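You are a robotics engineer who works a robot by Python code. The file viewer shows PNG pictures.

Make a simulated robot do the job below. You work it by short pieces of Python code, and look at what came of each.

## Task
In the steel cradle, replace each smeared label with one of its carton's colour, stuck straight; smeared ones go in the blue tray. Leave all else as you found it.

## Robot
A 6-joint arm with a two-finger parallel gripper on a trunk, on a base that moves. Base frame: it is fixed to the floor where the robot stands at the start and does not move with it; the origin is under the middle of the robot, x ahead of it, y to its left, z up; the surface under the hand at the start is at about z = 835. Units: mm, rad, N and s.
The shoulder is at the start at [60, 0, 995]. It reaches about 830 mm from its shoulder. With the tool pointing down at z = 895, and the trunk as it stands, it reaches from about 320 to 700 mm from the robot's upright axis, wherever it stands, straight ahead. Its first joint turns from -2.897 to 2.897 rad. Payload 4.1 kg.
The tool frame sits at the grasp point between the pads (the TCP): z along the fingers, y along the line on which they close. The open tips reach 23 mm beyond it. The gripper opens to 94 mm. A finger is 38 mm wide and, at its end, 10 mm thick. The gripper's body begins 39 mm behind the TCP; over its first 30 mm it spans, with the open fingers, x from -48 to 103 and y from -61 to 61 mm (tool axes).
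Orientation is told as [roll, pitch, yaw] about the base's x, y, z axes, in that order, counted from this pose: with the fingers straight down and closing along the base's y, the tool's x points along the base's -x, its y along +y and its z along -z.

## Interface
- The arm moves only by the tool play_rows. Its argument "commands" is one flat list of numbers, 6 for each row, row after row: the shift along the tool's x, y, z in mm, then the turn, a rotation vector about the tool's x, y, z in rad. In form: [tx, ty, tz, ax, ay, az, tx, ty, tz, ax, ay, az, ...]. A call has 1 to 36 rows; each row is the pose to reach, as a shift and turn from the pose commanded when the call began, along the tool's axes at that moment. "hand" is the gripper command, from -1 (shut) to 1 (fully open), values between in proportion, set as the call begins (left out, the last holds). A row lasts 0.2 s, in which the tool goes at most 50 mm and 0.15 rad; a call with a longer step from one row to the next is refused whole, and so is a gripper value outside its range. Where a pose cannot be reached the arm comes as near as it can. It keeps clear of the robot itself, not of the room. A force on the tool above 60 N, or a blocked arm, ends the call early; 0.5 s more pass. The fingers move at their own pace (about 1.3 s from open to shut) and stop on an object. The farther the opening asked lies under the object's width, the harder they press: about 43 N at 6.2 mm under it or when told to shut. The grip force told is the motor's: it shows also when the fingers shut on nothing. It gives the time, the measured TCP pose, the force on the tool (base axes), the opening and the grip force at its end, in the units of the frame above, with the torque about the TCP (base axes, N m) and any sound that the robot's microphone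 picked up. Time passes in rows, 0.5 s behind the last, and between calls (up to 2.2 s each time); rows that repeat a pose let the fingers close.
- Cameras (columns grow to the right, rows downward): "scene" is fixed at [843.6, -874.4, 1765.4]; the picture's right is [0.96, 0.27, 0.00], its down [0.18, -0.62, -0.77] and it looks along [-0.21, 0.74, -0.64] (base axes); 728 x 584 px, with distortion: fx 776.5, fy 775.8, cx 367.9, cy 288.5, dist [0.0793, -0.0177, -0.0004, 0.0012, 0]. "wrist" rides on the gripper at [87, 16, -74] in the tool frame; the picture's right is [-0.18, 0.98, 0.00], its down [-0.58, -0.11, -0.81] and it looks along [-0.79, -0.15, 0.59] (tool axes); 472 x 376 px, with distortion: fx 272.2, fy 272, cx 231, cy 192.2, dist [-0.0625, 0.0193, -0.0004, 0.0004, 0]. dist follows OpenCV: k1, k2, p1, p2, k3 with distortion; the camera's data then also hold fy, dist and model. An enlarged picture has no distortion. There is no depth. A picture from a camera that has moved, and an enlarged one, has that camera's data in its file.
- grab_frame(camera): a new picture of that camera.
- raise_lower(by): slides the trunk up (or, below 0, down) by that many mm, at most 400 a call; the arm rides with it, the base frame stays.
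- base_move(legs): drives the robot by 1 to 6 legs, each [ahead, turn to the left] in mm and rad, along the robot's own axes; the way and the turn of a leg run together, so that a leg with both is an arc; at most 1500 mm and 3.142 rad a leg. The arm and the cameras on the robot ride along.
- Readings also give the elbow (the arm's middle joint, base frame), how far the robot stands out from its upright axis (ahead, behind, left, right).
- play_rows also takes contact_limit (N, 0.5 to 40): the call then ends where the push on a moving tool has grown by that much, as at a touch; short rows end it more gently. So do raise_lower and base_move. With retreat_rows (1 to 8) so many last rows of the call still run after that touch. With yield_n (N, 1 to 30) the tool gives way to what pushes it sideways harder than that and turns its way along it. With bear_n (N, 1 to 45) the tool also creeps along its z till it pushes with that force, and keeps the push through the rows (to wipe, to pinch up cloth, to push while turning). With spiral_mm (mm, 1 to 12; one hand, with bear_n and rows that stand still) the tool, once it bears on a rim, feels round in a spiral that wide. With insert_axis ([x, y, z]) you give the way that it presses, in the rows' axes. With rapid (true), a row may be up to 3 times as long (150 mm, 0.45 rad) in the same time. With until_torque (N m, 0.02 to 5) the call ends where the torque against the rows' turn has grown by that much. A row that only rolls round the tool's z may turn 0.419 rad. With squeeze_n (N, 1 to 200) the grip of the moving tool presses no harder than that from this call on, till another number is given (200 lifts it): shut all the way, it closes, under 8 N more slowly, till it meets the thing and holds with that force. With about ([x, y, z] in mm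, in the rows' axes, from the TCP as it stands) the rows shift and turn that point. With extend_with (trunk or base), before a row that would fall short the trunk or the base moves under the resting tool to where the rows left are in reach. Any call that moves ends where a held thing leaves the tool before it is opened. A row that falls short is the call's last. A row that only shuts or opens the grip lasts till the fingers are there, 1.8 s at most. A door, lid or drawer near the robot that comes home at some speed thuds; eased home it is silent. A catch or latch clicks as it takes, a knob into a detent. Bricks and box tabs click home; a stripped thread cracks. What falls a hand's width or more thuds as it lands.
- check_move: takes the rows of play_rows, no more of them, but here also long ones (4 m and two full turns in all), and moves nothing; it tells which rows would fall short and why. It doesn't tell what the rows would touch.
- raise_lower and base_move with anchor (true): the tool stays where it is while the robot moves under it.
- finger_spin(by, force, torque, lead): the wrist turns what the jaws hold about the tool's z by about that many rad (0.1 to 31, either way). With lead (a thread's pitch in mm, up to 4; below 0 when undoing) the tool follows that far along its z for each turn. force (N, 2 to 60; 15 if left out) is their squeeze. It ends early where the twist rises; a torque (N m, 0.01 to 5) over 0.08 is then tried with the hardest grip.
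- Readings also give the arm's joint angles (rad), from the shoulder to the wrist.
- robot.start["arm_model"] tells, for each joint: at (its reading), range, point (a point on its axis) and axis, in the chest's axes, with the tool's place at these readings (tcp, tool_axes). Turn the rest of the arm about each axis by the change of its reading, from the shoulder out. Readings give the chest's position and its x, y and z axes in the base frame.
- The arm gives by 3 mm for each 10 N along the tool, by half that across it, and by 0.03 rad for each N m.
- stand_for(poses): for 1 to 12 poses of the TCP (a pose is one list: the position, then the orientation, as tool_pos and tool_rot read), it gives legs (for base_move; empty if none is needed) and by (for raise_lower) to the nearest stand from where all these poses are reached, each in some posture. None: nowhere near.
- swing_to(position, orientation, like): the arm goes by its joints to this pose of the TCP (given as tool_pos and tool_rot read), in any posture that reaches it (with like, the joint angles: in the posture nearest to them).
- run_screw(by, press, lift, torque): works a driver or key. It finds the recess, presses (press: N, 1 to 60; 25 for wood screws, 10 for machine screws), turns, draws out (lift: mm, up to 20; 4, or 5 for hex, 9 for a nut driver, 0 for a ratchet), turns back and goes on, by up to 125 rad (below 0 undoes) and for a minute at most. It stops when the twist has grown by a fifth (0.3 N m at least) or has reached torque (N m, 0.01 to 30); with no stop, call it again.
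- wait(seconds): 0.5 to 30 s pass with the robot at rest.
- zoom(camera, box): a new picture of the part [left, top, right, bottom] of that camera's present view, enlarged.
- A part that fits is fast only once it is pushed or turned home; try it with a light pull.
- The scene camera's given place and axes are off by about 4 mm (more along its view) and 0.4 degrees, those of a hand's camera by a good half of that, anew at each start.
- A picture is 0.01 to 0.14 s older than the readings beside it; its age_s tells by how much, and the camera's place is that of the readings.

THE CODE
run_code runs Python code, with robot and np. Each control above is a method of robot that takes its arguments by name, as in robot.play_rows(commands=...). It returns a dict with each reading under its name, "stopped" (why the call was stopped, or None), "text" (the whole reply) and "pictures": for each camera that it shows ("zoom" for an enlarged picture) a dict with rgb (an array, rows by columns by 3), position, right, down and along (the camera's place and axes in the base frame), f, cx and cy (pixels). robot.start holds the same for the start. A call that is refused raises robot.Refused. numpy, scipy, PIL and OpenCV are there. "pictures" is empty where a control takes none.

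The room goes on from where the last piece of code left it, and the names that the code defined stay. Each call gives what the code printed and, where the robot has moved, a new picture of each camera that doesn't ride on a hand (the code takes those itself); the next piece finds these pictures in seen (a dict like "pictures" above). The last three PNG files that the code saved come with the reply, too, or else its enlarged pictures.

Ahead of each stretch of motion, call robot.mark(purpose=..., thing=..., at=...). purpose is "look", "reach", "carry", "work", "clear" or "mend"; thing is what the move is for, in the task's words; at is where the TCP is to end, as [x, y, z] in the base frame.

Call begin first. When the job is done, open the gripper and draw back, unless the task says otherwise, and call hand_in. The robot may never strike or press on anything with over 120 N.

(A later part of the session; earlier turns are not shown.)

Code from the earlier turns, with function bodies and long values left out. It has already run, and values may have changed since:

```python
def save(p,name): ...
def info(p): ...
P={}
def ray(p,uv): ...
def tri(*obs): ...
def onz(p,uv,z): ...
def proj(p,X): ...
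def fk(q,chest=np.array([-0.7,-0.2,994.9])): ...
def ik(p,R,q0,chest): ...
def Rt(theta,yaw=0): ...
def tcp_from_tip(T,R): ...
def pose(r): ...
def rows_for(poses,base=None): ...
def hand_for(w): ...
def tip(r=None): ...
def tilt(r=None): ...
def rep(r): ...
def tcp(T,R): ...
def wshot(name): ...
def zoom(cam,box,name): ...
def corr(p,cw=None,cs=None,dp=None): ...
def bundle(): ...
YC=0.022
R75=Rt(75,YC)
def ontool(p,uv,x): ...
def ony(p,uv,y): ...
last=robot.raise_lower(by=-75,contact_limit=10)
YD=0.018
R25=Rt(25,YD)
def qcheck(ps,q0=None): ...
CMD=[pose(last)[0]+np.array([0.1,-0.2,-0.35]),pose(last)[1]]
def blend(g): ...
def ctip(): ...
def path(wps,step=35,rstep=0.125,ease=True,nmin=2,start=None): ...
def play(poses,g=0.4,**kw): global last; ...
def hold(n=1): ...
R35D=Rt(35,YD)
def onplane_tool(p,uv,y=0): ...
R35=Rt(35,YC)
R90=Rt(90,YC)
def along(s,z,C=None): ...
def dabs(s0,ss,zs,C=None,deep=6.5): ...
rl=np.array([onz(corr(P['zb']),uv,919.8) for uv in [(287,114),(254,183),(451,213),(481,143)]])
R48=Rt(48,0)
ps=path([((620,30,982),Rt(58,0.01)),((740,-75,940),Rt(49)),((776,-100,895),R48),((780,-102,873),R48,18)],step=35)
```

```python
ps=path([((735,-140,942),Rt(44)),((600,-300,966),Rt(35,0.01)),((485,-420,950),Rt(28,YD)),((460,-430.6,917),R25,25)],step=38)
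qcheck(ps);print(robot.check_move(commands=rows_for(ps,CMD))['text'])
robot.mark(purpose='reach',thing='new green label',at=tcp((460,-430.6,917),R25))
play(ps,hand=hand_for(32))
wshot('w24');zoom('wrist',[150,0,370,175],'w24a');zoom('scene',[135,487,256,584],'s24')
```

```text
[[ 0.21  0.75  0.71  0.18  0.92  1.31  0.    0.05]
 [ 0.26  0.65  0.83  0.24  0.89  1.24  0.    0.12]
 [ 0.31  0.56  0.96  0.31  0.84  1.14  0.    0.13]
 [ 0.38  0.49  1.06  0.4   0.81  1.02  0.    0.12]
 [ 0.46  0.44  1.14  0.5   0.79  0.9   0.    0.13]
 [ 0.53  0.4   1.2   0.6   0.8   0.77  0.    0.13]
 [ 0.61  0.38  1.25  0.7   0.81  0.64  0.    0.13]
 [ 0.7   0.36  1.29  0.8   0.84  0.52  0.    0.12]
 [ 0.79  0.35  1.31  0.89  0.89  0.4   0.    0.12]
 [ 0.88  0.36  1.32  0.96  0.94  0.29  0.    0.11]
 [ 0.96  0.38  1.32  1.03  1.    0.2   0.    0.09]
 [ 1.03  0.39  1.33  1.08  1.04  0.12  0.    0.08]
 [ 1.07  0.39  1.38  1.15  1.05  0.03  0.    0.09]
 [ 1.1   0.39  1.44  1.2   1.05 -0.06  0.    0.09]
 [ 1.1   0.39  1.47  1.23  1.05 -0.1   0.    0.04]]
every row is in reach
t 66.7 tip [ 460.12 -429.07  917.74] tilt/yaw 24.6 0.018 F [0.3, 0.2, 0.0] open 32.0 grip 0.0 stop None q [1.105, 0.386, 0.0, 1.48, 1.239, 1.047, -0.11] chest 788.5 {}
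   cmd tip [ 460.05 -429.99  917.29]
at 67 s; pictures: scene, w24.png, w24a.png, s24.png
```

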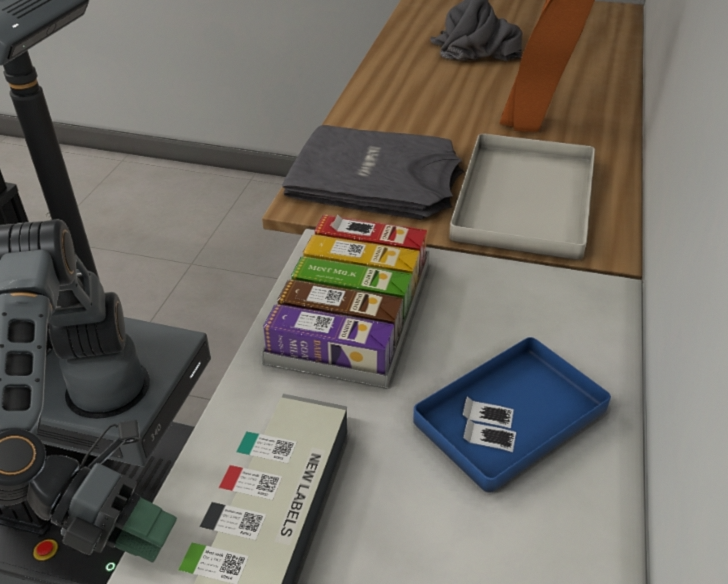

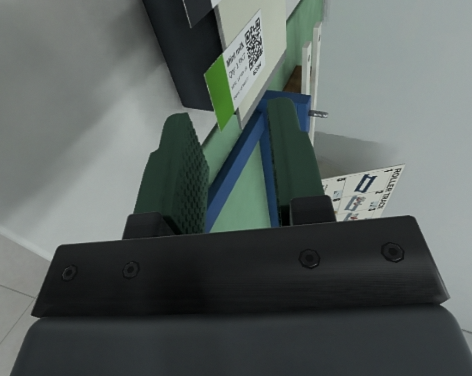

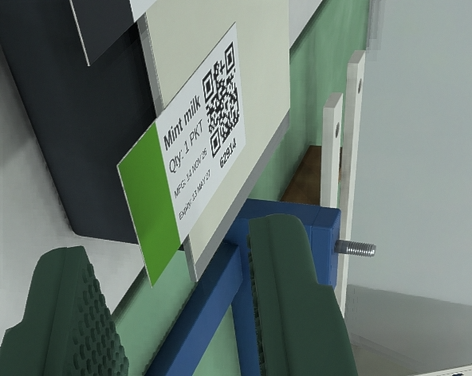

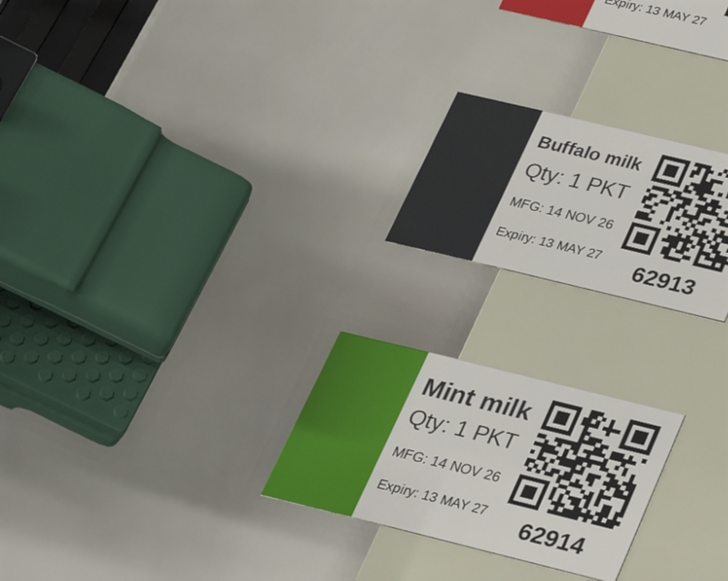

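```python
cs,cw=corr(P['s24']),corr(P['w24a']);N={}
for n,a,b in[('tip+y',(341,331),(117,165)),('tip-y',(261,494),(151,287)),('col+y',(429,352),(156,121)),('col-y',(352,516),(180,244)),('far+y',(685,415),(236,21))]:
    N[n],e=tri((cs,a),(cw,b));print(n,N[n],e[0])
m=(N['tip+y']+N['tip-y'])/2;print(m)
off=ctip()-tip();print('cmd-reading',off)
T=m+np.array([14,0.25,4.9])+0.5*off
assert np.linalg.norm(T-np.array([495.9,-430,900.4]))<3
robot.mark(purpose='reach',thing='new green label',at=tcp(T,R25))
play(path([(T+[-19,-0.2,7.8],R25),(T,R25)],step=12))
wshot('w25');zoom('wrist',[160,40,330,175],'w25a')
```

```text
tip+y [ 481.3  -410.97  895.26] 0.10909627911637762
tip-y [ 481.99 -448.8   895.25] 0.16495876206603732
col+y [ 501.11 -410.81  895.97] 0.1432508585787243
col-y [ 501.71 -448.45  895.63] 0.0826374509059994
far+y [ 557.15 -409.7   895.9 ] 0.16091081421537157
[ 481.65 -429.89  895.25]
cmd-reading [-0.07 -0.92 -0.44]
t 68.2 tip [ 495.41 -428.69  900.92] tilt/yaw 24.6 0.017 F [0.4, -0.6, -0.2] open 32.0 grip 0.0 stop None q [1.04, 0.454, 0.0, 1.431, 1.255, 0.983, -0.106] chest 788.5 {}
   cmd tip [ 495.53 -429.53  900.33]
at 68 s; pictures: scene, w25.png, w25a.png
```

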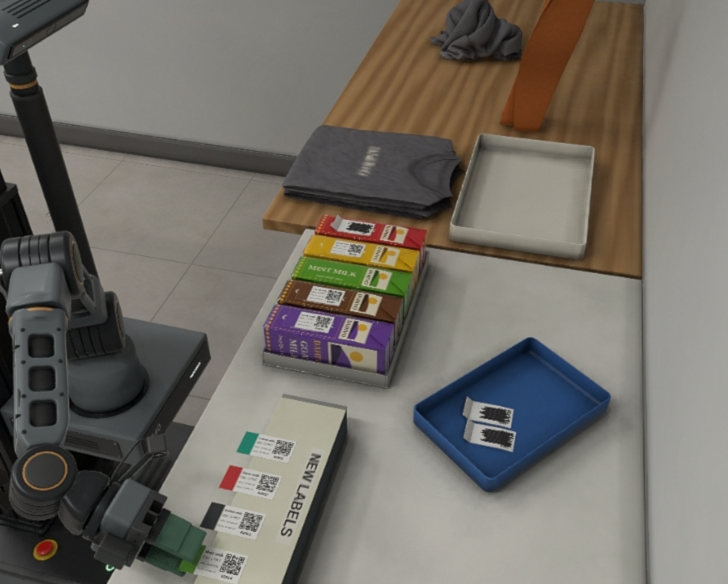

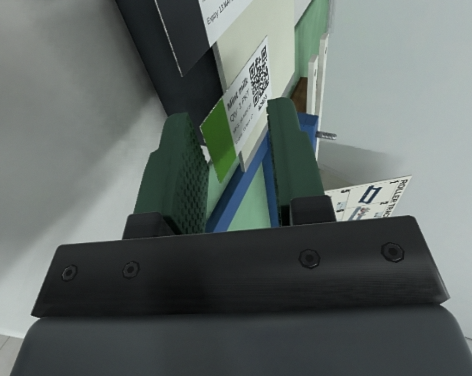

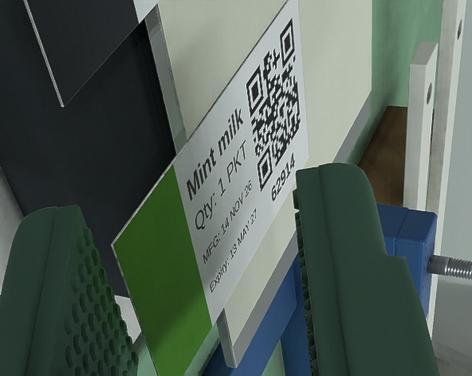

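```python
T=ctip()
robot.mark(purpose='work',thing='new green label',at=tcp(T+[19,0.4,54.5],R35D))
play(hold(1),hand=-1)
assert last['finger_force']>20 and np.linalg.norm(last['wrist_force'])<8
play(path([(T+[2.9,0,9.5],Rt(30,YD)),(T+[16.4,0.3,38.5],R35D),(T+[19,0.4,54.5],R35D)],step=5,ease=False),contact_limit=10)
wshot('w26');zoom('wrist',[160,0,330,135],'w26a');zoom('scene',[150,460,271,557],'s26')
```

```text
t 69.1 tip [ 495.46 -428.95  900.81] tilt/yaw 24.9 0.014 F [-0.1, 0.0, 1.6] open 0.0 grip 40.4 stop None q [1.038, 0.454, 0.0, 1.429, 1.25, 0.981, -0.101] chest 788.5 {'mean force': [0.02, 0.01, 0.18]}
   cmd tip [ 495.5  -429.3   900.52]
t 72.0 tip [ 513.3  -429.85  953.65] tilt/yaw 35.2 0.015 F [0.0, 0.6, 0.3] open 0.0 grip 40.1 stop None q [0.979, 0.503, 0.0, 1.107, 0.887, 1.084, 0.325] chest 788.5 {}
   cmd tip [ 514.04 -429.42  954.36]
at 72 s; pictures: scene, w26.png, w26a.png, s26.png
```

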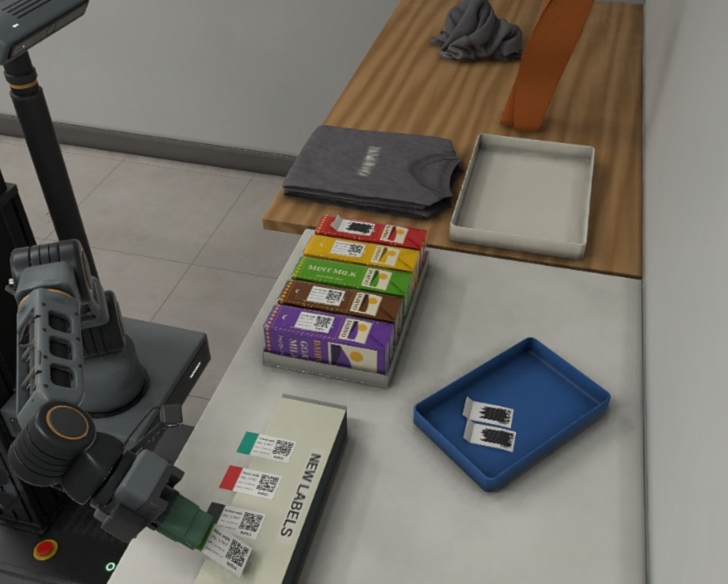

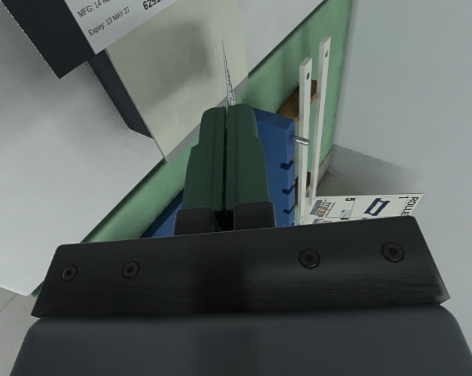

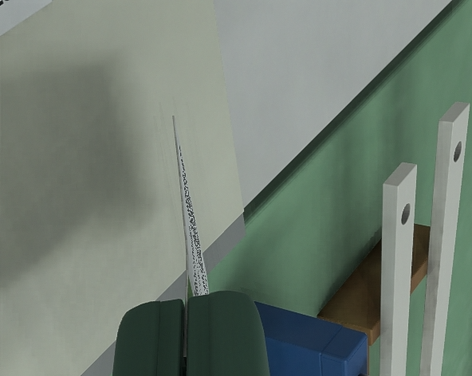

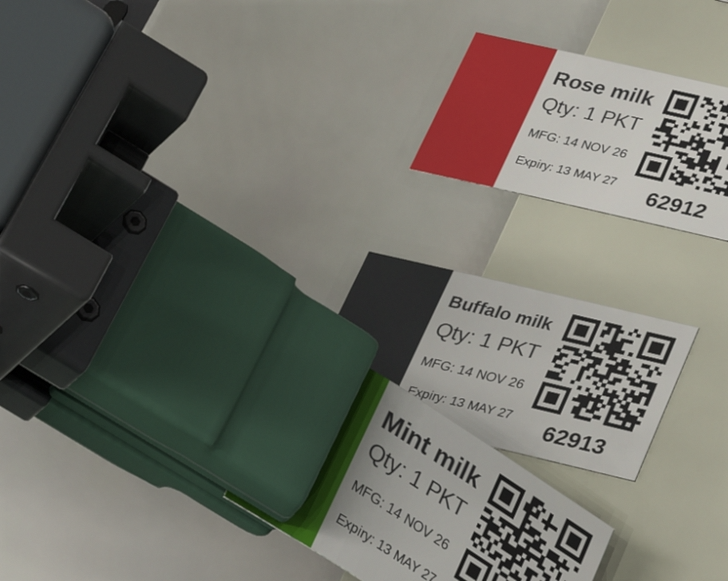

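```python
fr=np.array([onz(corr(P['s21']),uv,917.4) for uv in [(167,346),(116,453),(470,516),(514,402)]]);print('frame',fr,fr.mean(0),np.arctan2(*(fr[2]+fr[3]-fr[0]-fr[1])[[1,0]]))
FC=fr.mean(0)
tgt=np.array([FC[0]+38-47.3,FC[1]+0.5,968])
ps=path([((511,-410,976),R35D,22),((495,-150,982),R35),((488,70,980),R35),(tgt,R35)],step=38)
qcheck(ps);print(robot.check_move(commands=rows_for(ps,CMD))['text'])
robot.mark(purpose='carry',thing='new green label to the green carton',at=tcp(tgt,R35))
play(ps)
wshot('w27');zoom('wrist',[110,0,330,175],'w27a');zoom('scene',[275,215,396,312],'s27')
```

```text
frame [[439.4  144.24 917.4 ]
 [441.85  92.96 917.4 ]
 [547.65  93.54 917.4 ]
 [545.37 146.56 917.4 ]] [493.57 119.32 917.4 ] 0.013692701516174716
[[ 0.98  0.49  1.1   0.88  1.1   0.35  0.    0.02]
 [ 0.96  0.44  1.14  0.87  1.09  0.36  0.    0.05]
 [ 0.94  0.35  1.25  0.88  1.05  0.35  0.    0.11]
 [ 0.9   0.25  1.39  0.88  1.    0.35  0.    0.13]
 [ 0.84  0.15  1.52  0.88  0.95  0.37  0.    0.13]
 [ 0.78  0.04  1.64  0.86  0.88  0.4   0.    0.12]
 [ 0.69 -0.06  1.75  0.83  0.82  0.47  0.    0.11]
 [ 0.6  -0.14  1.84  0.78  0.75  0.56  0.    0.09]
 [ 0.5  -0.21  1.9   0.7   0.68  0.67  0.    0.12]
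 [ 0.39 -0.27  1.95  0.59  0.62  0.83  0.    0.15]
 [ 0.26 -0.31  1.99  0.44  0.57  1.02  0.    0.2 ]
 [ 0.13 -0.34  2.01  0.25  0.53  1.27  0.    0.25]
 [-0.01 -0.35  2.02  0.02  0.51  1.55  0.    0.28]
 [-0.15 -0.34  2.02 -0.22  0.52  1.83  0.    0.28]
 [-0.29 -0.32  2.01 -0.42  0.55  2.09  0.    0.25]
 [-0.38 -0.3   2.01 -0.56  0.57  2.27  0.    0.18]
 [-0.42 -0.29  2.01 -0.61  0.58  2.33  0.    0.07]]
every row is in reach
t 75.8 tip [482.75 119.24 970.53] tilt/yaw 34.9 0.021 F [0.4, 0.2, -0.2] open 0.0 grip 40.7 stop None q [-0.421, -0.288, 0.0, 2.009, -0.614, 0.588, 2.337] chest 788.5 {}
   cmd tip [483.66 119.59 969.01]
at 76 s; pictures: scene, w27.png, w27a.png, s27.png
```

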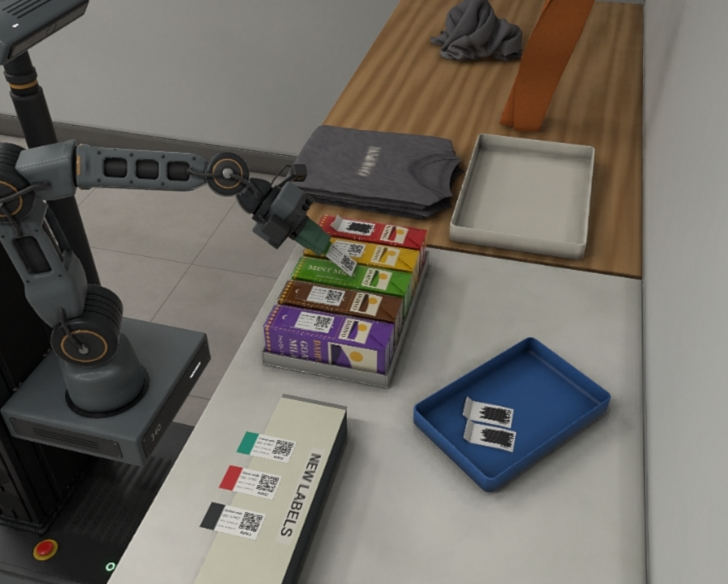

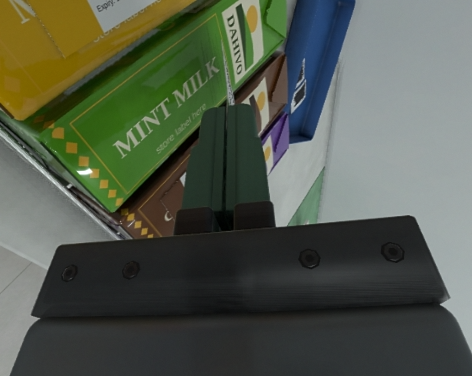

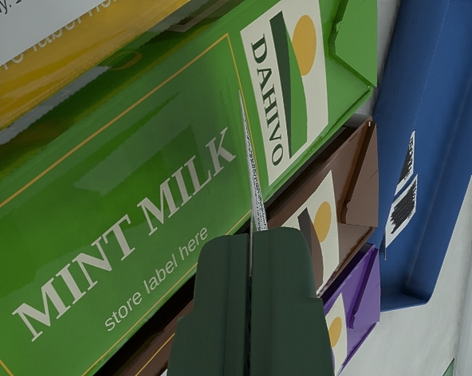

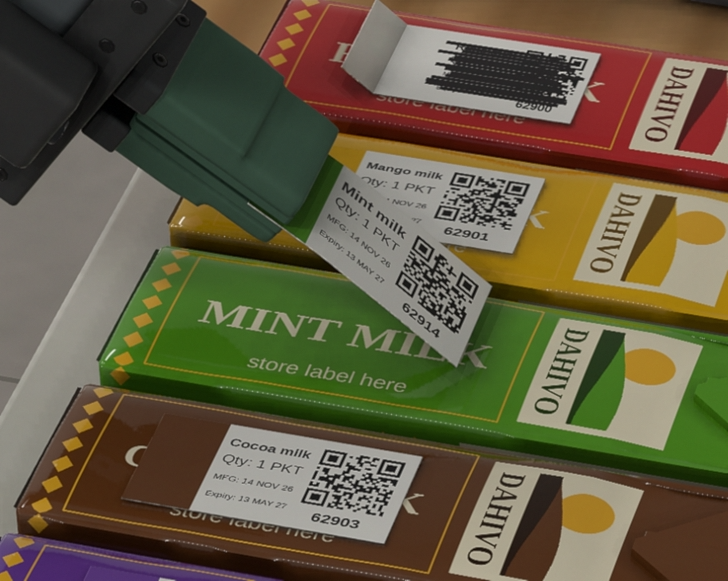

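```python
t,R=pose(last)
cs,cw=corr(P['s27']),corr(P['w27a'])
X,e=tri((cs,(492,285)),(cw,(240,91)));print('far+y',X,e,R.T@(X-t));zf=X[2]
Xm=onz(cs,(459,366),zf);print('far-y',Xm,R.T@(Xm-t))
for n,uv,y in[('col+y',(344,164),-0.1),('col-y',(305,243),-0.1),('tip-y',(247,201),0)]:
    L=onplane_tool(P['s27'],uv,y);print(n,L,t+R@L)
print('fr f+y',tri((cs,(545,312)),(cw,(228,34))))
fr=np.array([onz(cs,uv,917.4) for uv in [(196,257),(145,363),(500,423),(545,312)]]);print('frame',fr,fr.mean(0),np.arctan2(*(fr[2]+fr[3]-fr[0]-fr[1])[[1,0]]))
# precise frame lines
def line_fit(p,a,b,z,half=5,n=30,chan=None):
    im=p['rgb'].astype(float);a=np.array(a,float);b=np.array(b,float);d=(b-a)/np.linalg.norm(b-a);nn=np.array([-d[1],d[0]]);out=[]
    from scipy.ndimage import map_coordinates
    g=im[...,0]-0.0*im[...,2] if chan is None else chan(im)
    for s in np.linspace(0.05,0.95,n):
        c=a+s*(b-a);o=np.linspace(-half,half,41);v=map_coordinates(g,[(c[1]+o*nn[1]),(c[0]+o*nn[0])],order=1)
        v=np.clip(v-np.median(v)-0.3*(v.max()-np.median(v)),0,None)
        if v.sum()>0: out.append(onz(corr(p),c+nn*(v@o)/v.sum(),z))
    out=np.array(out);k=np.polyfit(out[:,0],out[:,1],1);return k,np.std(out[:,1]-np.polyval(k,out[:,0]))
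k,sd=line_fit(P['s27'],(145,363),(500,423),917.4);print('near edge slope %.4f y@494 %.2f sd %.2f'%(k[0],np.polyval(k,494),sd))
k,sd=line_fit(P['s17'],(162,312),(543,379),917.4);print('purple near edge slope %.4f y@496 %.2f sd %.2f'%(k[0],np.polyval(k,496),sd))
```

```text
far+y [531.9  138.78 930.27] [0.1318840633537356, 0.13188406335373073] [18.68 -4.57 86.62]
far-y [533.49 100.96 930.27] [-19.17  -4.22  87.37]
col+y [18.32 -0.1  30.79] [488.7  137.67 965.91]
col-y [-19.83  -0.1   30.89] [489.58  99.53 966.  ]
tip-y [-19.9    0.    10.79] [473.16  99.16 977.6 ]
fr f+y (array([545.68, 146.23, 917.62]), [0.06807611133427197, 0.06807611133432627])
frame [[439.27 143.65 917.4 ]
 [441.56  92.83 917.4 ]
 [547.27  94.76 917.4 ]
 [545.63 146.58 917.4 ]] [493.43 119.46 917.4 ] 0.02291088441274602
near edge slope 0.0266 y@494 94.12 sd 0.13
purple near edge slope 0.0236 y@496 -39.52 sd 0.17
at 76 s; pictures: none, as the robot has not moved
```

```python
Rl=CMD[1].copy();T=ctip()+[-1.25,0.45,0];T[2]=958.4
wp=[T,T+[-5.1,-0.1,-9.3],T+[-9.1,-0.2,-19],T+[-11.1,-0.25,-27.1],T+[-11.5,-0.3,-30.7]]
robot.mark(purpose='carry',thing='new green label onto the green carton',at=tcp(wp[-1],Rl))
play(path([(w_,Rl) for w_ in wp],step=4.5,ease=False),contact_limit=4)
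wshot('w28');zoom('wrist',[160,10,340,153],'w28a');zoom('scene',[275,225,396,322],'s28')
```

```text
t 78.2 tip [470.55 119.3  928.03] tilt/yaw 34.9 0.023 F [0.7, -0.3, -0.4] open 0.0 grip 40.4 stop None q [-0.44, -0.311, 0.0, 2.152, -0.756, 0.508, 2.506] chest 788.5 {}
   cmd tip [470.77 119.57 927.83]
at 78 s; pictures: scene, w28.png, w28a.png, s28.png
```

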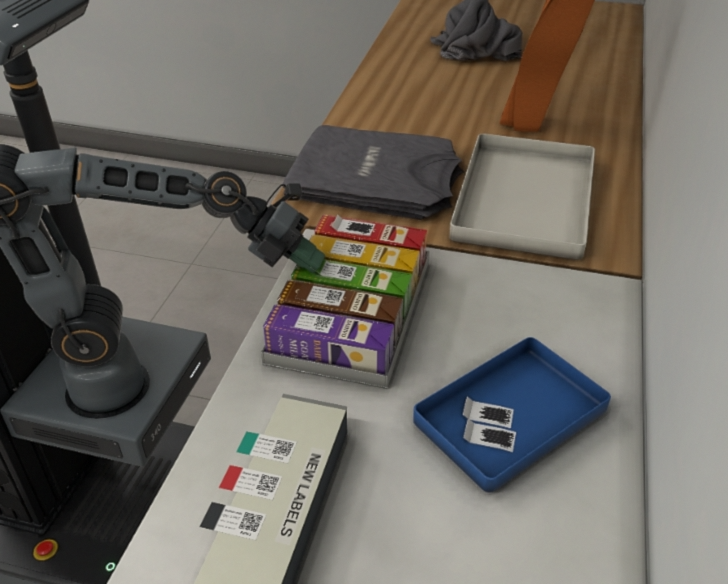

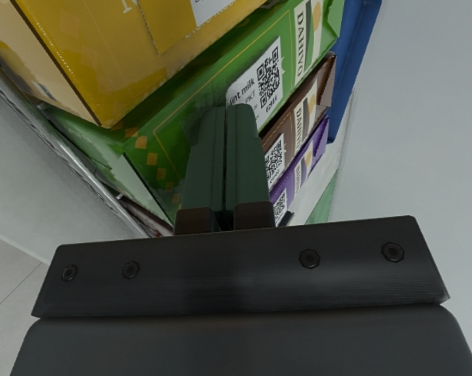

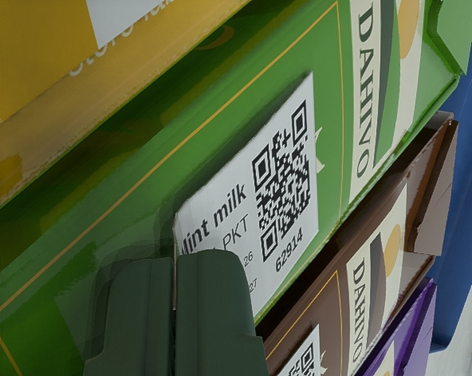

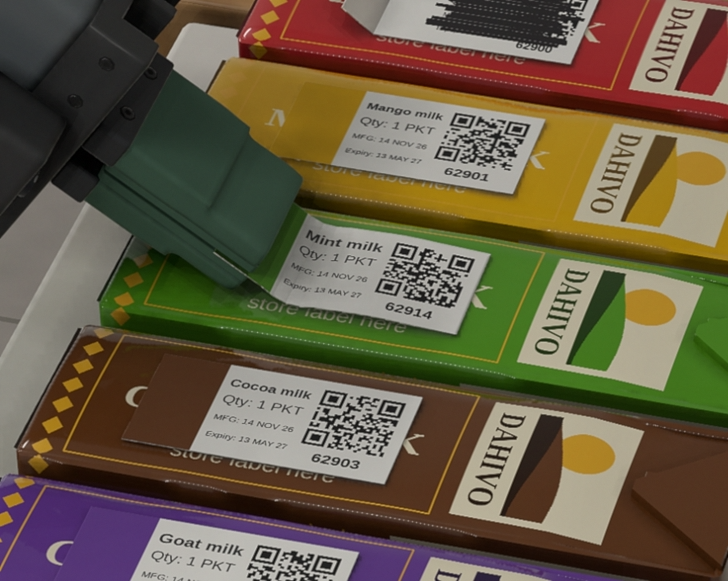

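```python
T=ctip()
robot.mark(purpose='clear',thing='new green label',at=tcp(T+[-20,-0.4,13.5],Rl))
play([(tcp_from_tip(T+[0.5,0,0.6],Rl),Rl),(tcp_from_tip(T+[0.8,0,1.4],Rl),Rl)],hand=hand_for(7))
assert last['opening']>4
play(path([(T+[-9,-0.2,6.5],Rl),(T+[-20,-0.4,13.5],Rl)],step=8))
wshot('w29');zoom('wrist',[140,0,340,160],'w29a');zoom('scene',[275,225,396,322],'s29')
```

```text
t 79.0 tip [470.6 118.2 928.9] tilt/yaw 34.7 0.023 F [1.5, -1.5, 2.6] open 5.4 grip 0.0 stop None q [-0.44, -0.312, 0.0, 2.149, -0.756, 0.508, 2.506] chest 788.5 {}
   cmd tip [471.57 119.57 929.23]
t 80.3 tip [449.75 119.78 940.83] tilt/yaw 34.9 0.022 F [-0.8, 0.1, 0.1] open 6.0 grip 0.1 stop None q [-0.473, -0.377, 0.0, 2.166, -0.728, 0.567, 2.484] chest 788.5 {}
   cmd tip [450.36 119.41 941.13]
at 80 s; pictures: scene, w29.png, w29a.png, s29.png
```

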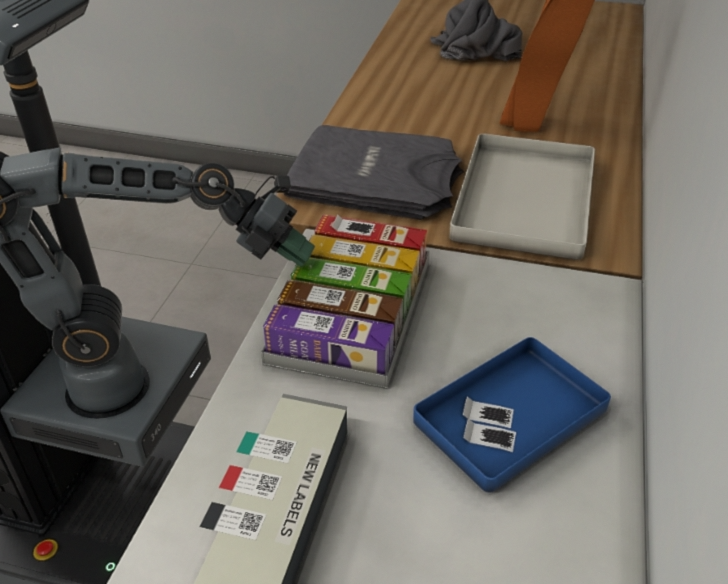

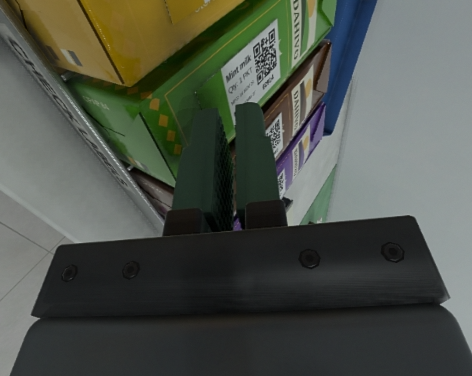

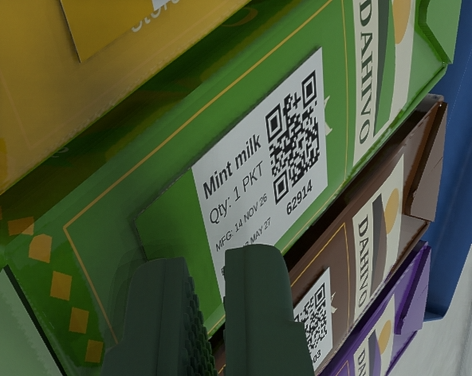

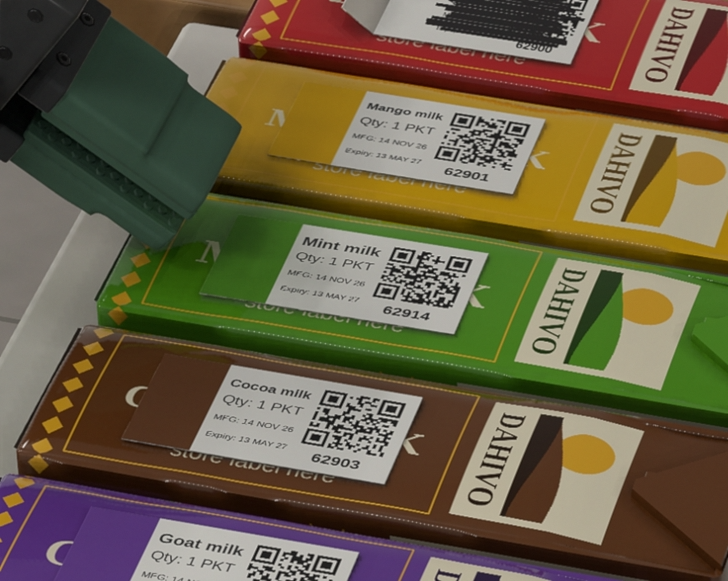

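```python
cs=corr(P['s29'])
lab=np.array([onz(cs,uv,919.5) for uv in [(303,224),(269,304),(456,335),(489,252),(200,294)]]);print(lab)
print('yaw',np.arctan2(*(lab[2]+lab[3]-lab[0]-lab[1])[[1,0]]),np.arctan2(*(lab[2]-lab[4])[[1,0]]))
LC=(lab[2]+lab[3])/2-38*np.array([1,YC,0]);print(LC)
ps=path([(along(-15,948),Rt(60,YC)),(along(22,938),Rt(86,YC)),(along(27.5,926),R90)],step=25)
robot.mark(purpose='reach',thing='new green label',at=tcp(along(27.5,926),R90))
play(ps,hand=-1)
robot.mark(purpose='work',thing='new green label',at=tcp(along(-28,919),R90))
first=[(tcp_from_tip(along(27.5,z),R90),R90) for z in(922.5,919.5,916,913,913,913)]
play(first+dabs(27.5,[6.5,-14.5,-28],919.5))
wshot('w30');zoom('scene',[275,225,396,322],'s30')
```

```text
[[474.58 137.62 919.5 ]
 [476.84  99.76 919.5 ]
 [532.46 100.96 919.5 ]
 [530.72 139.79 919.5 ]
 [456.3   98.69 919.5 ]]
yaw 0.030194714024421483 0.029807144413414952
[493.59 119.54 919.5 ]
t 82.7 tip [520.76 120.01 925.6 ] tilt/yaw 89.6 0.023 F [0.8, -0.4, -0.1] open 0.0 grip 33.1 stop None q [-0.253, 0.361, 0.0, 1.147, 0.005, 1.639, 1.801] chest 788.5 {}
   cmd tip [520.96 120.09 925.84]
t 89.4 tip [464.98 118.45 921.  ] tilt/yaw 89.5 0.024 F [1.1, 0.5, 12.9] open 0.0 grip 33.2 stop None q [-0.284, 0.155, 0.0, 1.443, 0.002, 1.538, 1.833] chest 788.6 {'mean force': [0.78, 0.2, 13.87]}
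   cmd tip [465.59 118.92 913.  ]
at 89 s; pictures: scene, w30.png, s30.png
```

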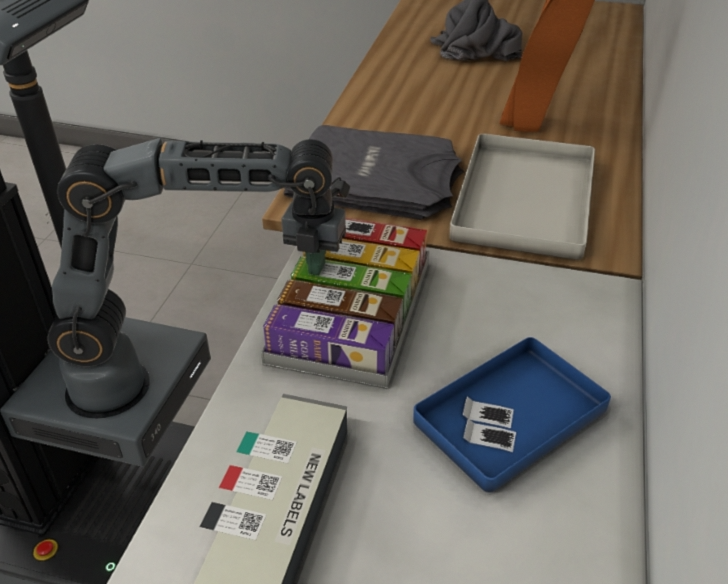

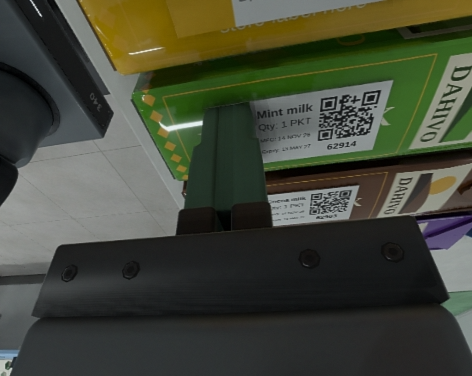

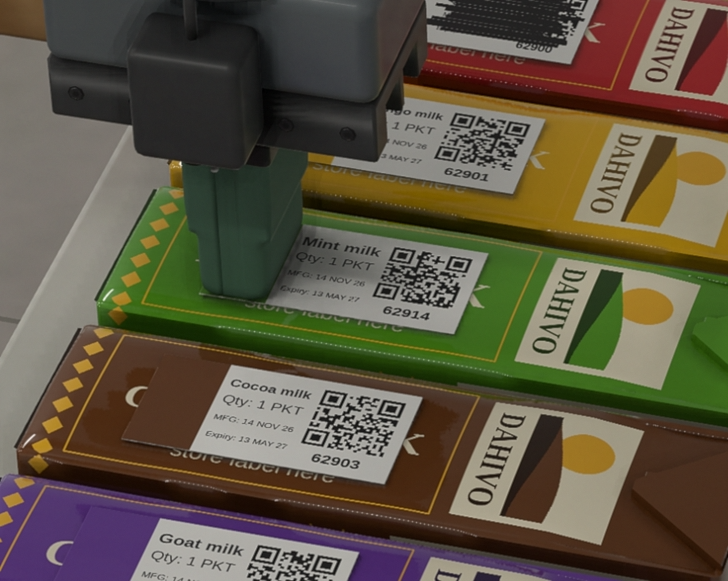

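```python
RF=rl[:2].mean(0)+[-0.2,0.9,0]
tgt=np.array([RF[0]-7,RF[1]-0.2,946])
ps=path([(along(-28,926),R90,7),(along(-29,945)+[0,12,0],Rt(87,YC),18),(tgt+[0,-25,6],Rt(78,YC)),(tgt,R75)],step=30)
robot.mark(purpose='reach',thing='smeared label on the red carton',at=tcp(tgt,R75))
play(ps[:3]);play(ps[3:],hand=hand_for(18))
wshot('w31');zoom('wrist',[160,30,360,190],'w31a');zoom('scene',[300,180,421,277],'s31')
```

```text
t 90.5 tip [467.13 121.73 934.3 ] tilt/yaw 88.9 0.026 F [-0.3, -1.1, 0.4] open 0.0 grip 33.6 stop None q [-0.291, 0.155, 0.0, 1.4, 0.0, 1.569, 1.84] chest 788.4 {}
   cmd tip [466.08 121.61 934.1 ]
t 92.1 tip [456.63 253.17 945.1 ] tilt/yaw 74.8 0.018 F [0.2, -0.7, 0.0] open 18.0 grip 0.0 stop None q [-0.632, 0.183, 0.0, 1.349, -0.159, 1.395, 2.196] chest 788.5 {}
   cmd tip [457.53 253.12 945.64]
at 92 s; pictures: scene, w31.png, w31a.png, s31.png
```

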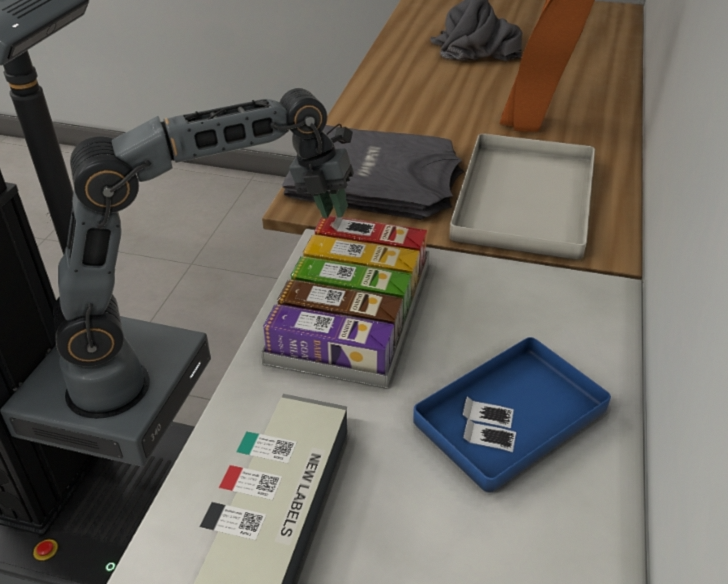

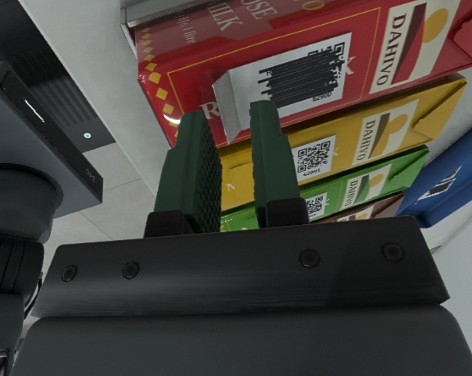

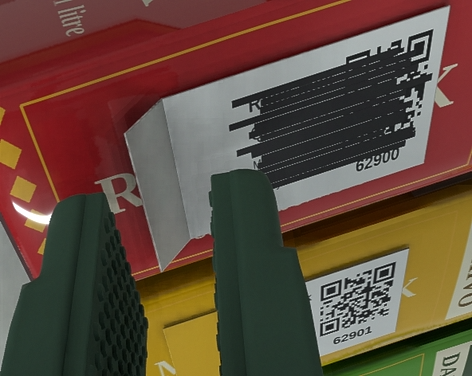

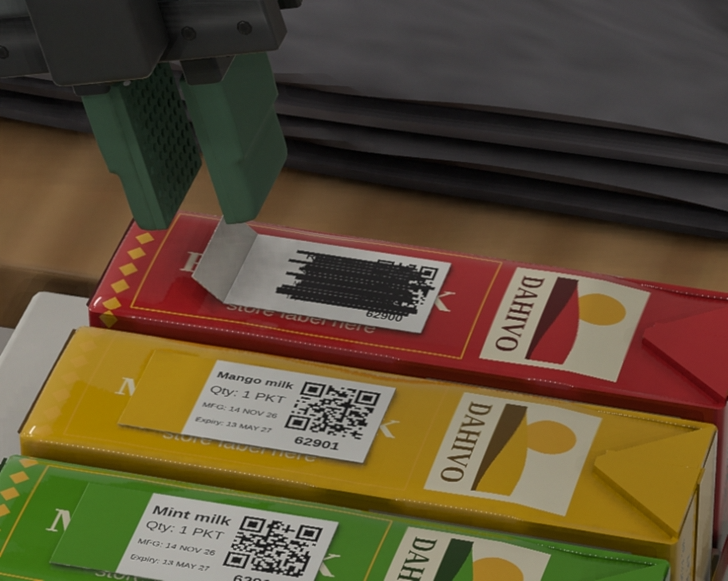

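```python
cs,cw=corr(P['zb']),corr(P['w31a']);G={}
for n,a,b in[('fold+y',(287,114),(163,97)),('fold-y',(254,183),(191,240)),('tab+y',(256,89),(124,134)),('tab-y',(221,157),(162,272)),('far+y',(481,143),(450,6)),('far-y',(451,213),(423,163))]:
    G[n],e=tri((cs,a),(cw,b));print(n,G[n],e[0])
fm=(G['fold+y']+G['fold-y'])/2;off=ctip()-tip();print(fm,off)
T=np.array([463.3,253.7,923.6]);print(fm+[-2.1,-0.2,4.5]+off)
assert np.linalg.norm(T-(fm+[-2.1,-0.2,4.5]+off))<2
robot.mark(purpose='reach',thing='smeared label on the red carton',at=tcp(T,R75))
play(path([(T+[-4.4,-0.1,10.3],R75),(T+[-3.8,-0.1,0.9],R75),(T,R75)],step=5),contact_limit=4)
wshot('w32');zoom('wrist',[170,55,310,167],'w32a')
```

```text
fold+y [464.97 272.09 919.37] 0.4409350183251796
fold-y [465.93 233.65 919.62] 0.08127598752918602
tab+y [454.87 271.55 927.32] 0.170989745896757
tab-y [455.83 233.43 927.59] 0.30454849904009706
far+y [527.71 273.14 919.71] 0.2623137543982704
far-y [528.58 235.19 919.6 ] 0.12427475957440323
[465.45 252.87 919.49] [ 0.91 -0.05  0.54]
[464.26 252.62 924.53]
t 93.9 tip [464.86 253.45 924.38] tilt/yaw 75.0 0.018 F [-0.7, -0.5, 0.5] open 18.0 grip 0.1 stop None q [-0.621, 0.192, 0.0, 1.401, -0.148, 1.332, 2.194] chest 788.5 {}
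   cmd tip [463.92 253.6  923.91]
at 94 s; pictures: scene, w32.png, w32a.png
```

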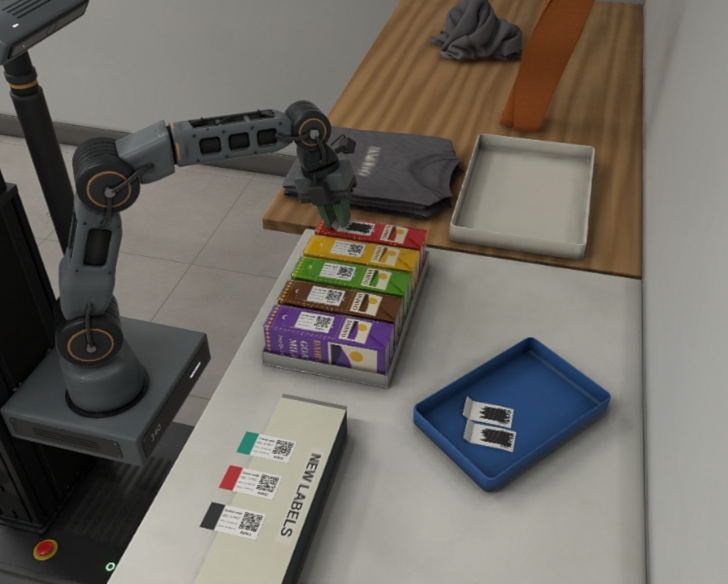

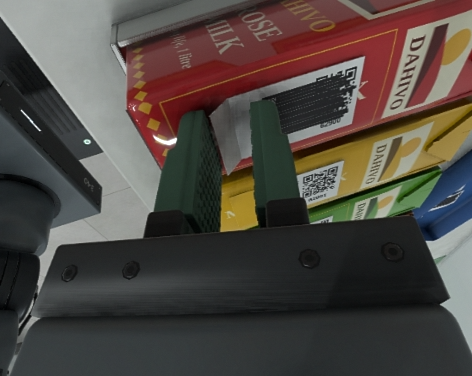

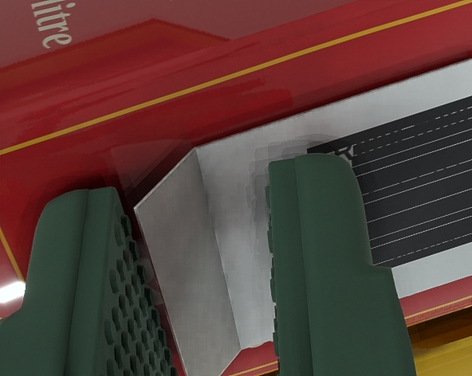

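```python
T=ctip()
robot.mark(purpose='work',thing='smeared label on the red carton',at=tcp(T+[30.7,0.6,64],R75))
play(hold(1),hand=-1)
assert last['finger_force']>20
play([(tcp_from_tip(T+[dx,0.05,dz],R75),R75) for dx,dz in[(0.5,3.1),(1.1,6.6),(2.1,10.1),(3.8,13.6),(5.7,16.9)]])
assert last['stopped'] is None and np.linalg.norm(last['wrist_force'])<6
play(path([(T+[30.7,0.6,64],R75)],step=5,ease=False),contact_limit=12)
wshot('w33');zoom('scene',[300,165,421,262],'s33')
```

```text
t 94.7 tip [464.59 253.47 929.98] tilt/yaw 74.1 0.022 F [0.6, 0.2, 10.5] open 1.2 grip 43.0 stop None q [-0.623, 0.188, 0.0, 1.395, -0.155, 1.332, 2.192] chest 788.8 {'mean force': [-0.96, 0.48, 3.72]}
   cmd tip [463.92 253.6  923.91]
t 96.2 tip [470.71 253.38 941.17] tilt/yaw 75.1 0.022 F [0.1, 0.6, -0.3] open 0.0 grip 40.4 stop None q [-0.613, 0.215, 0.0, 1.319, -0.141, 1.388, 2.171] chest 788.6 {}
   cmd tip [470.06 253.54 940.96]
t 98.9 tip [494.88 254.54 988.19] tilt/yaw 74.9 0.025 F [-0.3, 0.0, -0.6] open 0.0 grip 40.4 stop None q [-0.586, 0.34, 0.0, 1.009, -0.143, 1.571, 2.117] chest 788.5 {}
   cmd tip [494.73 254.33 988.02]
at 99 s; pictures: scene, w33.png, s33.png
```

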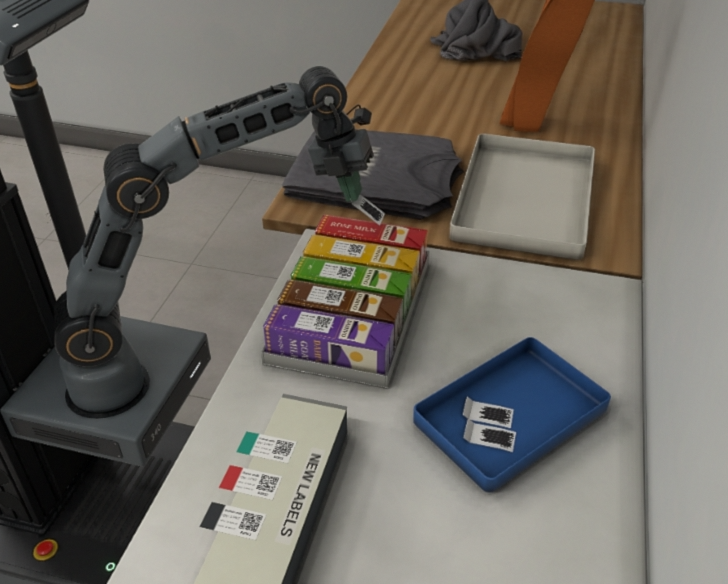

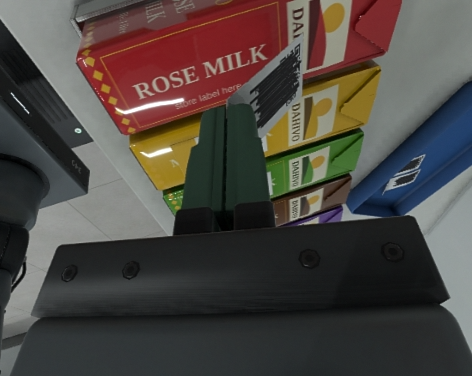

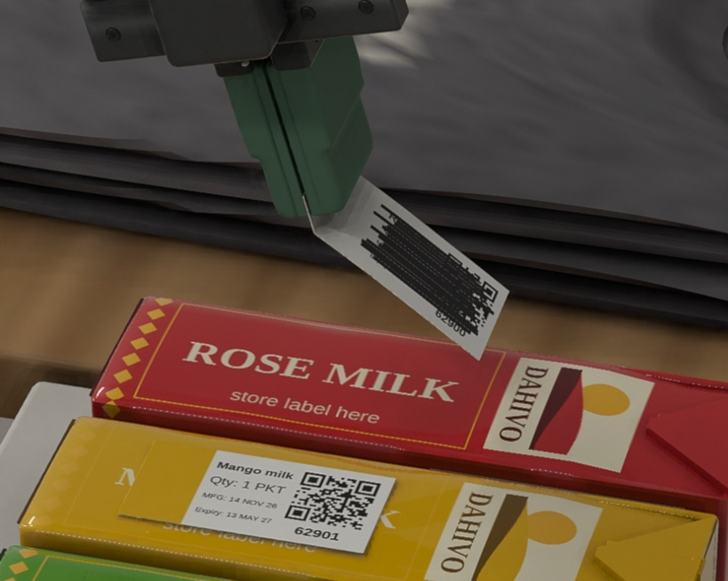

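```python
R43=Rt(43,0)
ps=path([((630,130,982),Rt(56,0.01)),((755,5,945),Rt(45)),((794,-20,902),R43),((799,-22,878),R43,18)],step=35)
qcheck(ps);cm=robot.check_move(commands=rows_for(ps,CMD))['text'];print(cm)
assert 'every row' in cm
robot.mark(purpose='carry',thing='smeared label from the red carton to the blue tray',at=tcp((799,-22,878),R43))
play(ps)
zoom('scene',[400,300,630,484],'s34')
```

```text
[[-0.56  0.34  1.01 -0.15  1.54  2.09  0.    0.03]
 [-0.5   0.33  1.03 -0.16  1.47  2.04  0.    0.07]
 [-0.45  0.33  1.05 -0.17  1.39  2.    0.    0.08]
 [-0.39  0.34  1.06 -0.17  1.31  1.95  0.    0.08]
 [-0.34  0.35  1.06 -0.17  1.23  1.91  0.    0.08]
 [-0.28  0.37  1.06 -0.16  1.15  1.87  0.    0.08]
 [-0.23  0.41  1.03 -0.14  1.1   1.81  0.    0.06]
 [-0.17  0.45  0.99 -0.11  1.05  1.76  0.    0.06]
 [-0.12  0.5   0.94 -0.08  1.01  1.7   0.    0.06]
 [-0.07  0.56  0.88 -0.05  0.97  1.65  0.    0.06]
 [-0.03  0.63  0.82 -0.02  0.93  1.61  0.    0.07]
 [ 0.    0.71  0.73  0.    0.91  1.57  0.    0.09]
 [ 0.03  0.82  0.63  0.03  0.88  1.53  0.    0.1 ]
 [ 0.04  0.84  0.65  0.04  0.83  1.52  0.    0.06]
 [ 0.04  0.85  0.68  0.04  0.8   1.52  0.    0.03]
 [ 0.04  0.85  0.7   0.04  0.78  1.52  0.    0.02]]
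every row is in reach
t 102.4 tip [799.28 -21.48 877.78] tilt/yaw 42.8 0.003 F [0.2, 0.3, -0.1] open 0.0 grip 40.2 stop None q [0.037, 0.841, 0.0, 0.707, 0.037, 0.771, 1.517] chest 788.5 {}
   cmd tip [799.11 -21.79 877.91]
at 102 s; pictures: scene, s34.png
```

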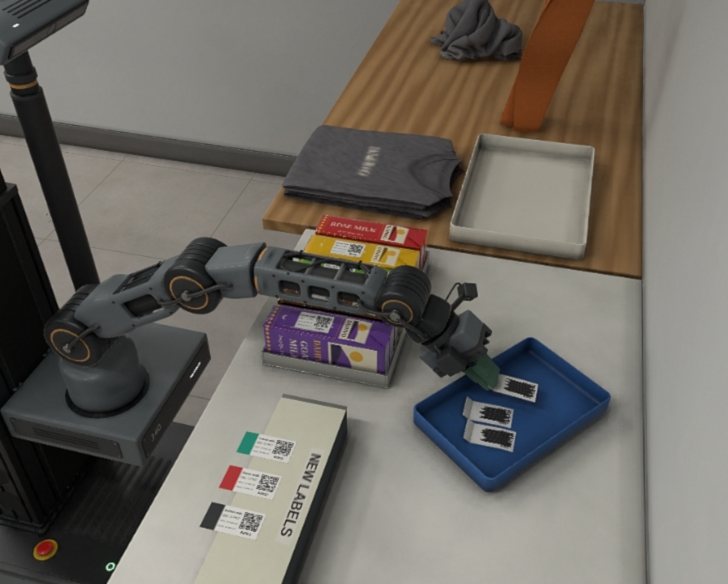

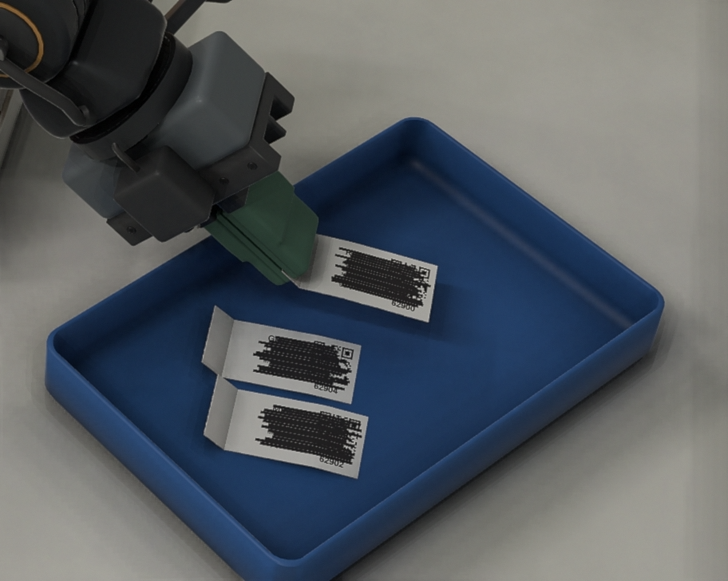

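```python
robot.mark(purpose='clear',thing='smeared label in the blue tray',at=tcp((788,-28,915),Rt(42)))
play(hold(2)+path([((797.5,-22,897),R43),((788,-28,915),Rt(42))],step=18),hand=hand_for(20))
zoom('scene',[400,320,630,504],'s35')
```

```text
t 104.5 tip [786.7  -26.31 915.61] tilt/yaw 42.0 0.003 F [-0.3, -1.4, 0.8] open 19.8 grip 0.0 stop None q [0.047, 0.791, 0.0, 0.693, 0.051, 0.824, 1.504] chest 788.5 {}
   cmd tip [787.48 -27.32 915.25]
at 105 s; pictures: scene, s35.png
```

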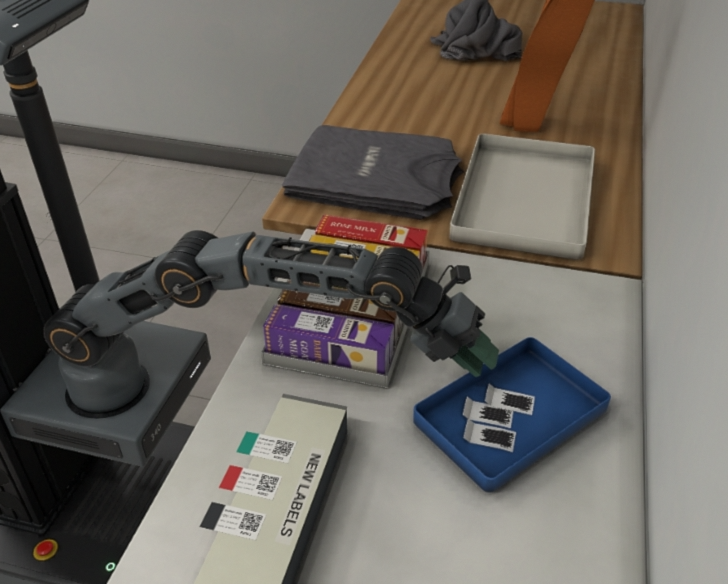

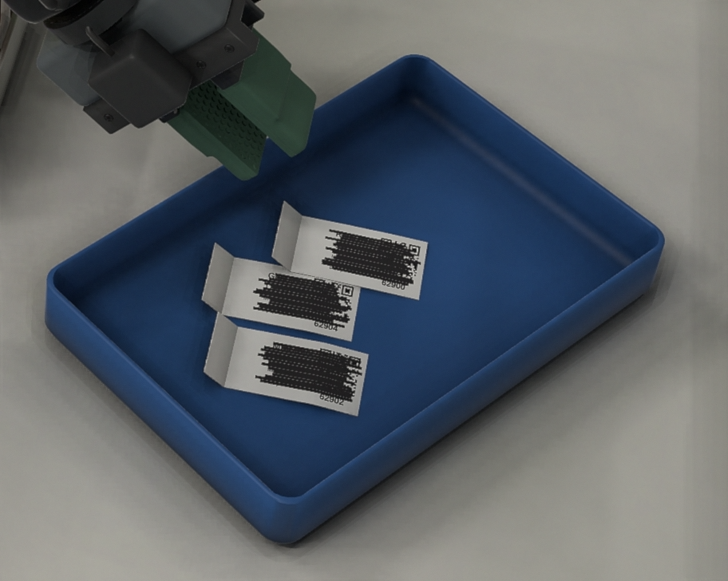

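```python
ps=path([((755,-70,950),Rt(41)),((610,-205,970),Rt(35,0.01)),((483,-302,950),Rt(28,YD)),((458,-311,917),R25,25)],step=38)
qcheck(ps);cm=robot.check_move(commands=rows_for(ps,CMD))['text'];print(cm);assert 'every row' in cm
robot.mark(purpose='reach',thing='new red label',at=tcp((458,-311,917),R25))
play(ps,hand=hand_for(32))
wshot('w36');zoom('wrist',[150,0,370,175],'w36a');zoom('scene',[170,420,291,517],'s36')
```

```text
[[ 0.07  0.76  0.72  0.07  0.83  1.48  0.    0.04]
 [ 0.11  0.67  0.8   0.12  0.82  1.42  0.    0.08]
 [ 0.16  0.57  0.95  0.18  0.77  1.33  0.    0.14]
 [ 0.22  0.48  1.09  0.27  0.72  1.23  0.    0.14]
 [ 0.28  0.39  1.21  0.36  0.68  1.1   0.    0.12]
 [ 0.35  0.32  1.32  0.47  0.67  0.97  0.    0.14]
 [ 0.43  0.25  1.41  0.59  0.67  0.82  0.    0.14]
 [ 0.51  0.2   1.49  0.7   0.68  0.68  0.    0.15]
 [ 0.6   0.15  1.57  0.83  0.71  0.51  0.    0.17]
 [ 0.7   0.11  1.64  0.95  0.76  0.35  0.    0.16]
 [ 0.8   0.09  1.7   1.05  0.81  0.21  0.    0.14]
 [ 0.88  0.07  1.75  1.13  0.86  0.09  0.    0.12]
 [ 0.93  0.06  1.81  1.21  0.88 -0.03  0.    0.11]
 [ 0.96  0.07  1.87  1.29  0.89 -0.13  0.    0.1 ]
 [ 0.97  0.07  1.9   1.31  0.9  -0.17  0.    0.04]]
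every row is in reach
t 108.0 tip [ 457.46 -310.53  917.41] tilt/yaw 24.9 0.017 F [-0.7, -1.0, -0.1] open 32.1 grip 0.1 stop None q [0.965, 0.065, 0.0, 1.902, 1.318, 0.894, -0.171] chest 788.5 {}
   cmd tip [ 457.78 -310.81  917.16]
at 108 s; pictures: scene, w36.png, w36a.png, s36.png
```

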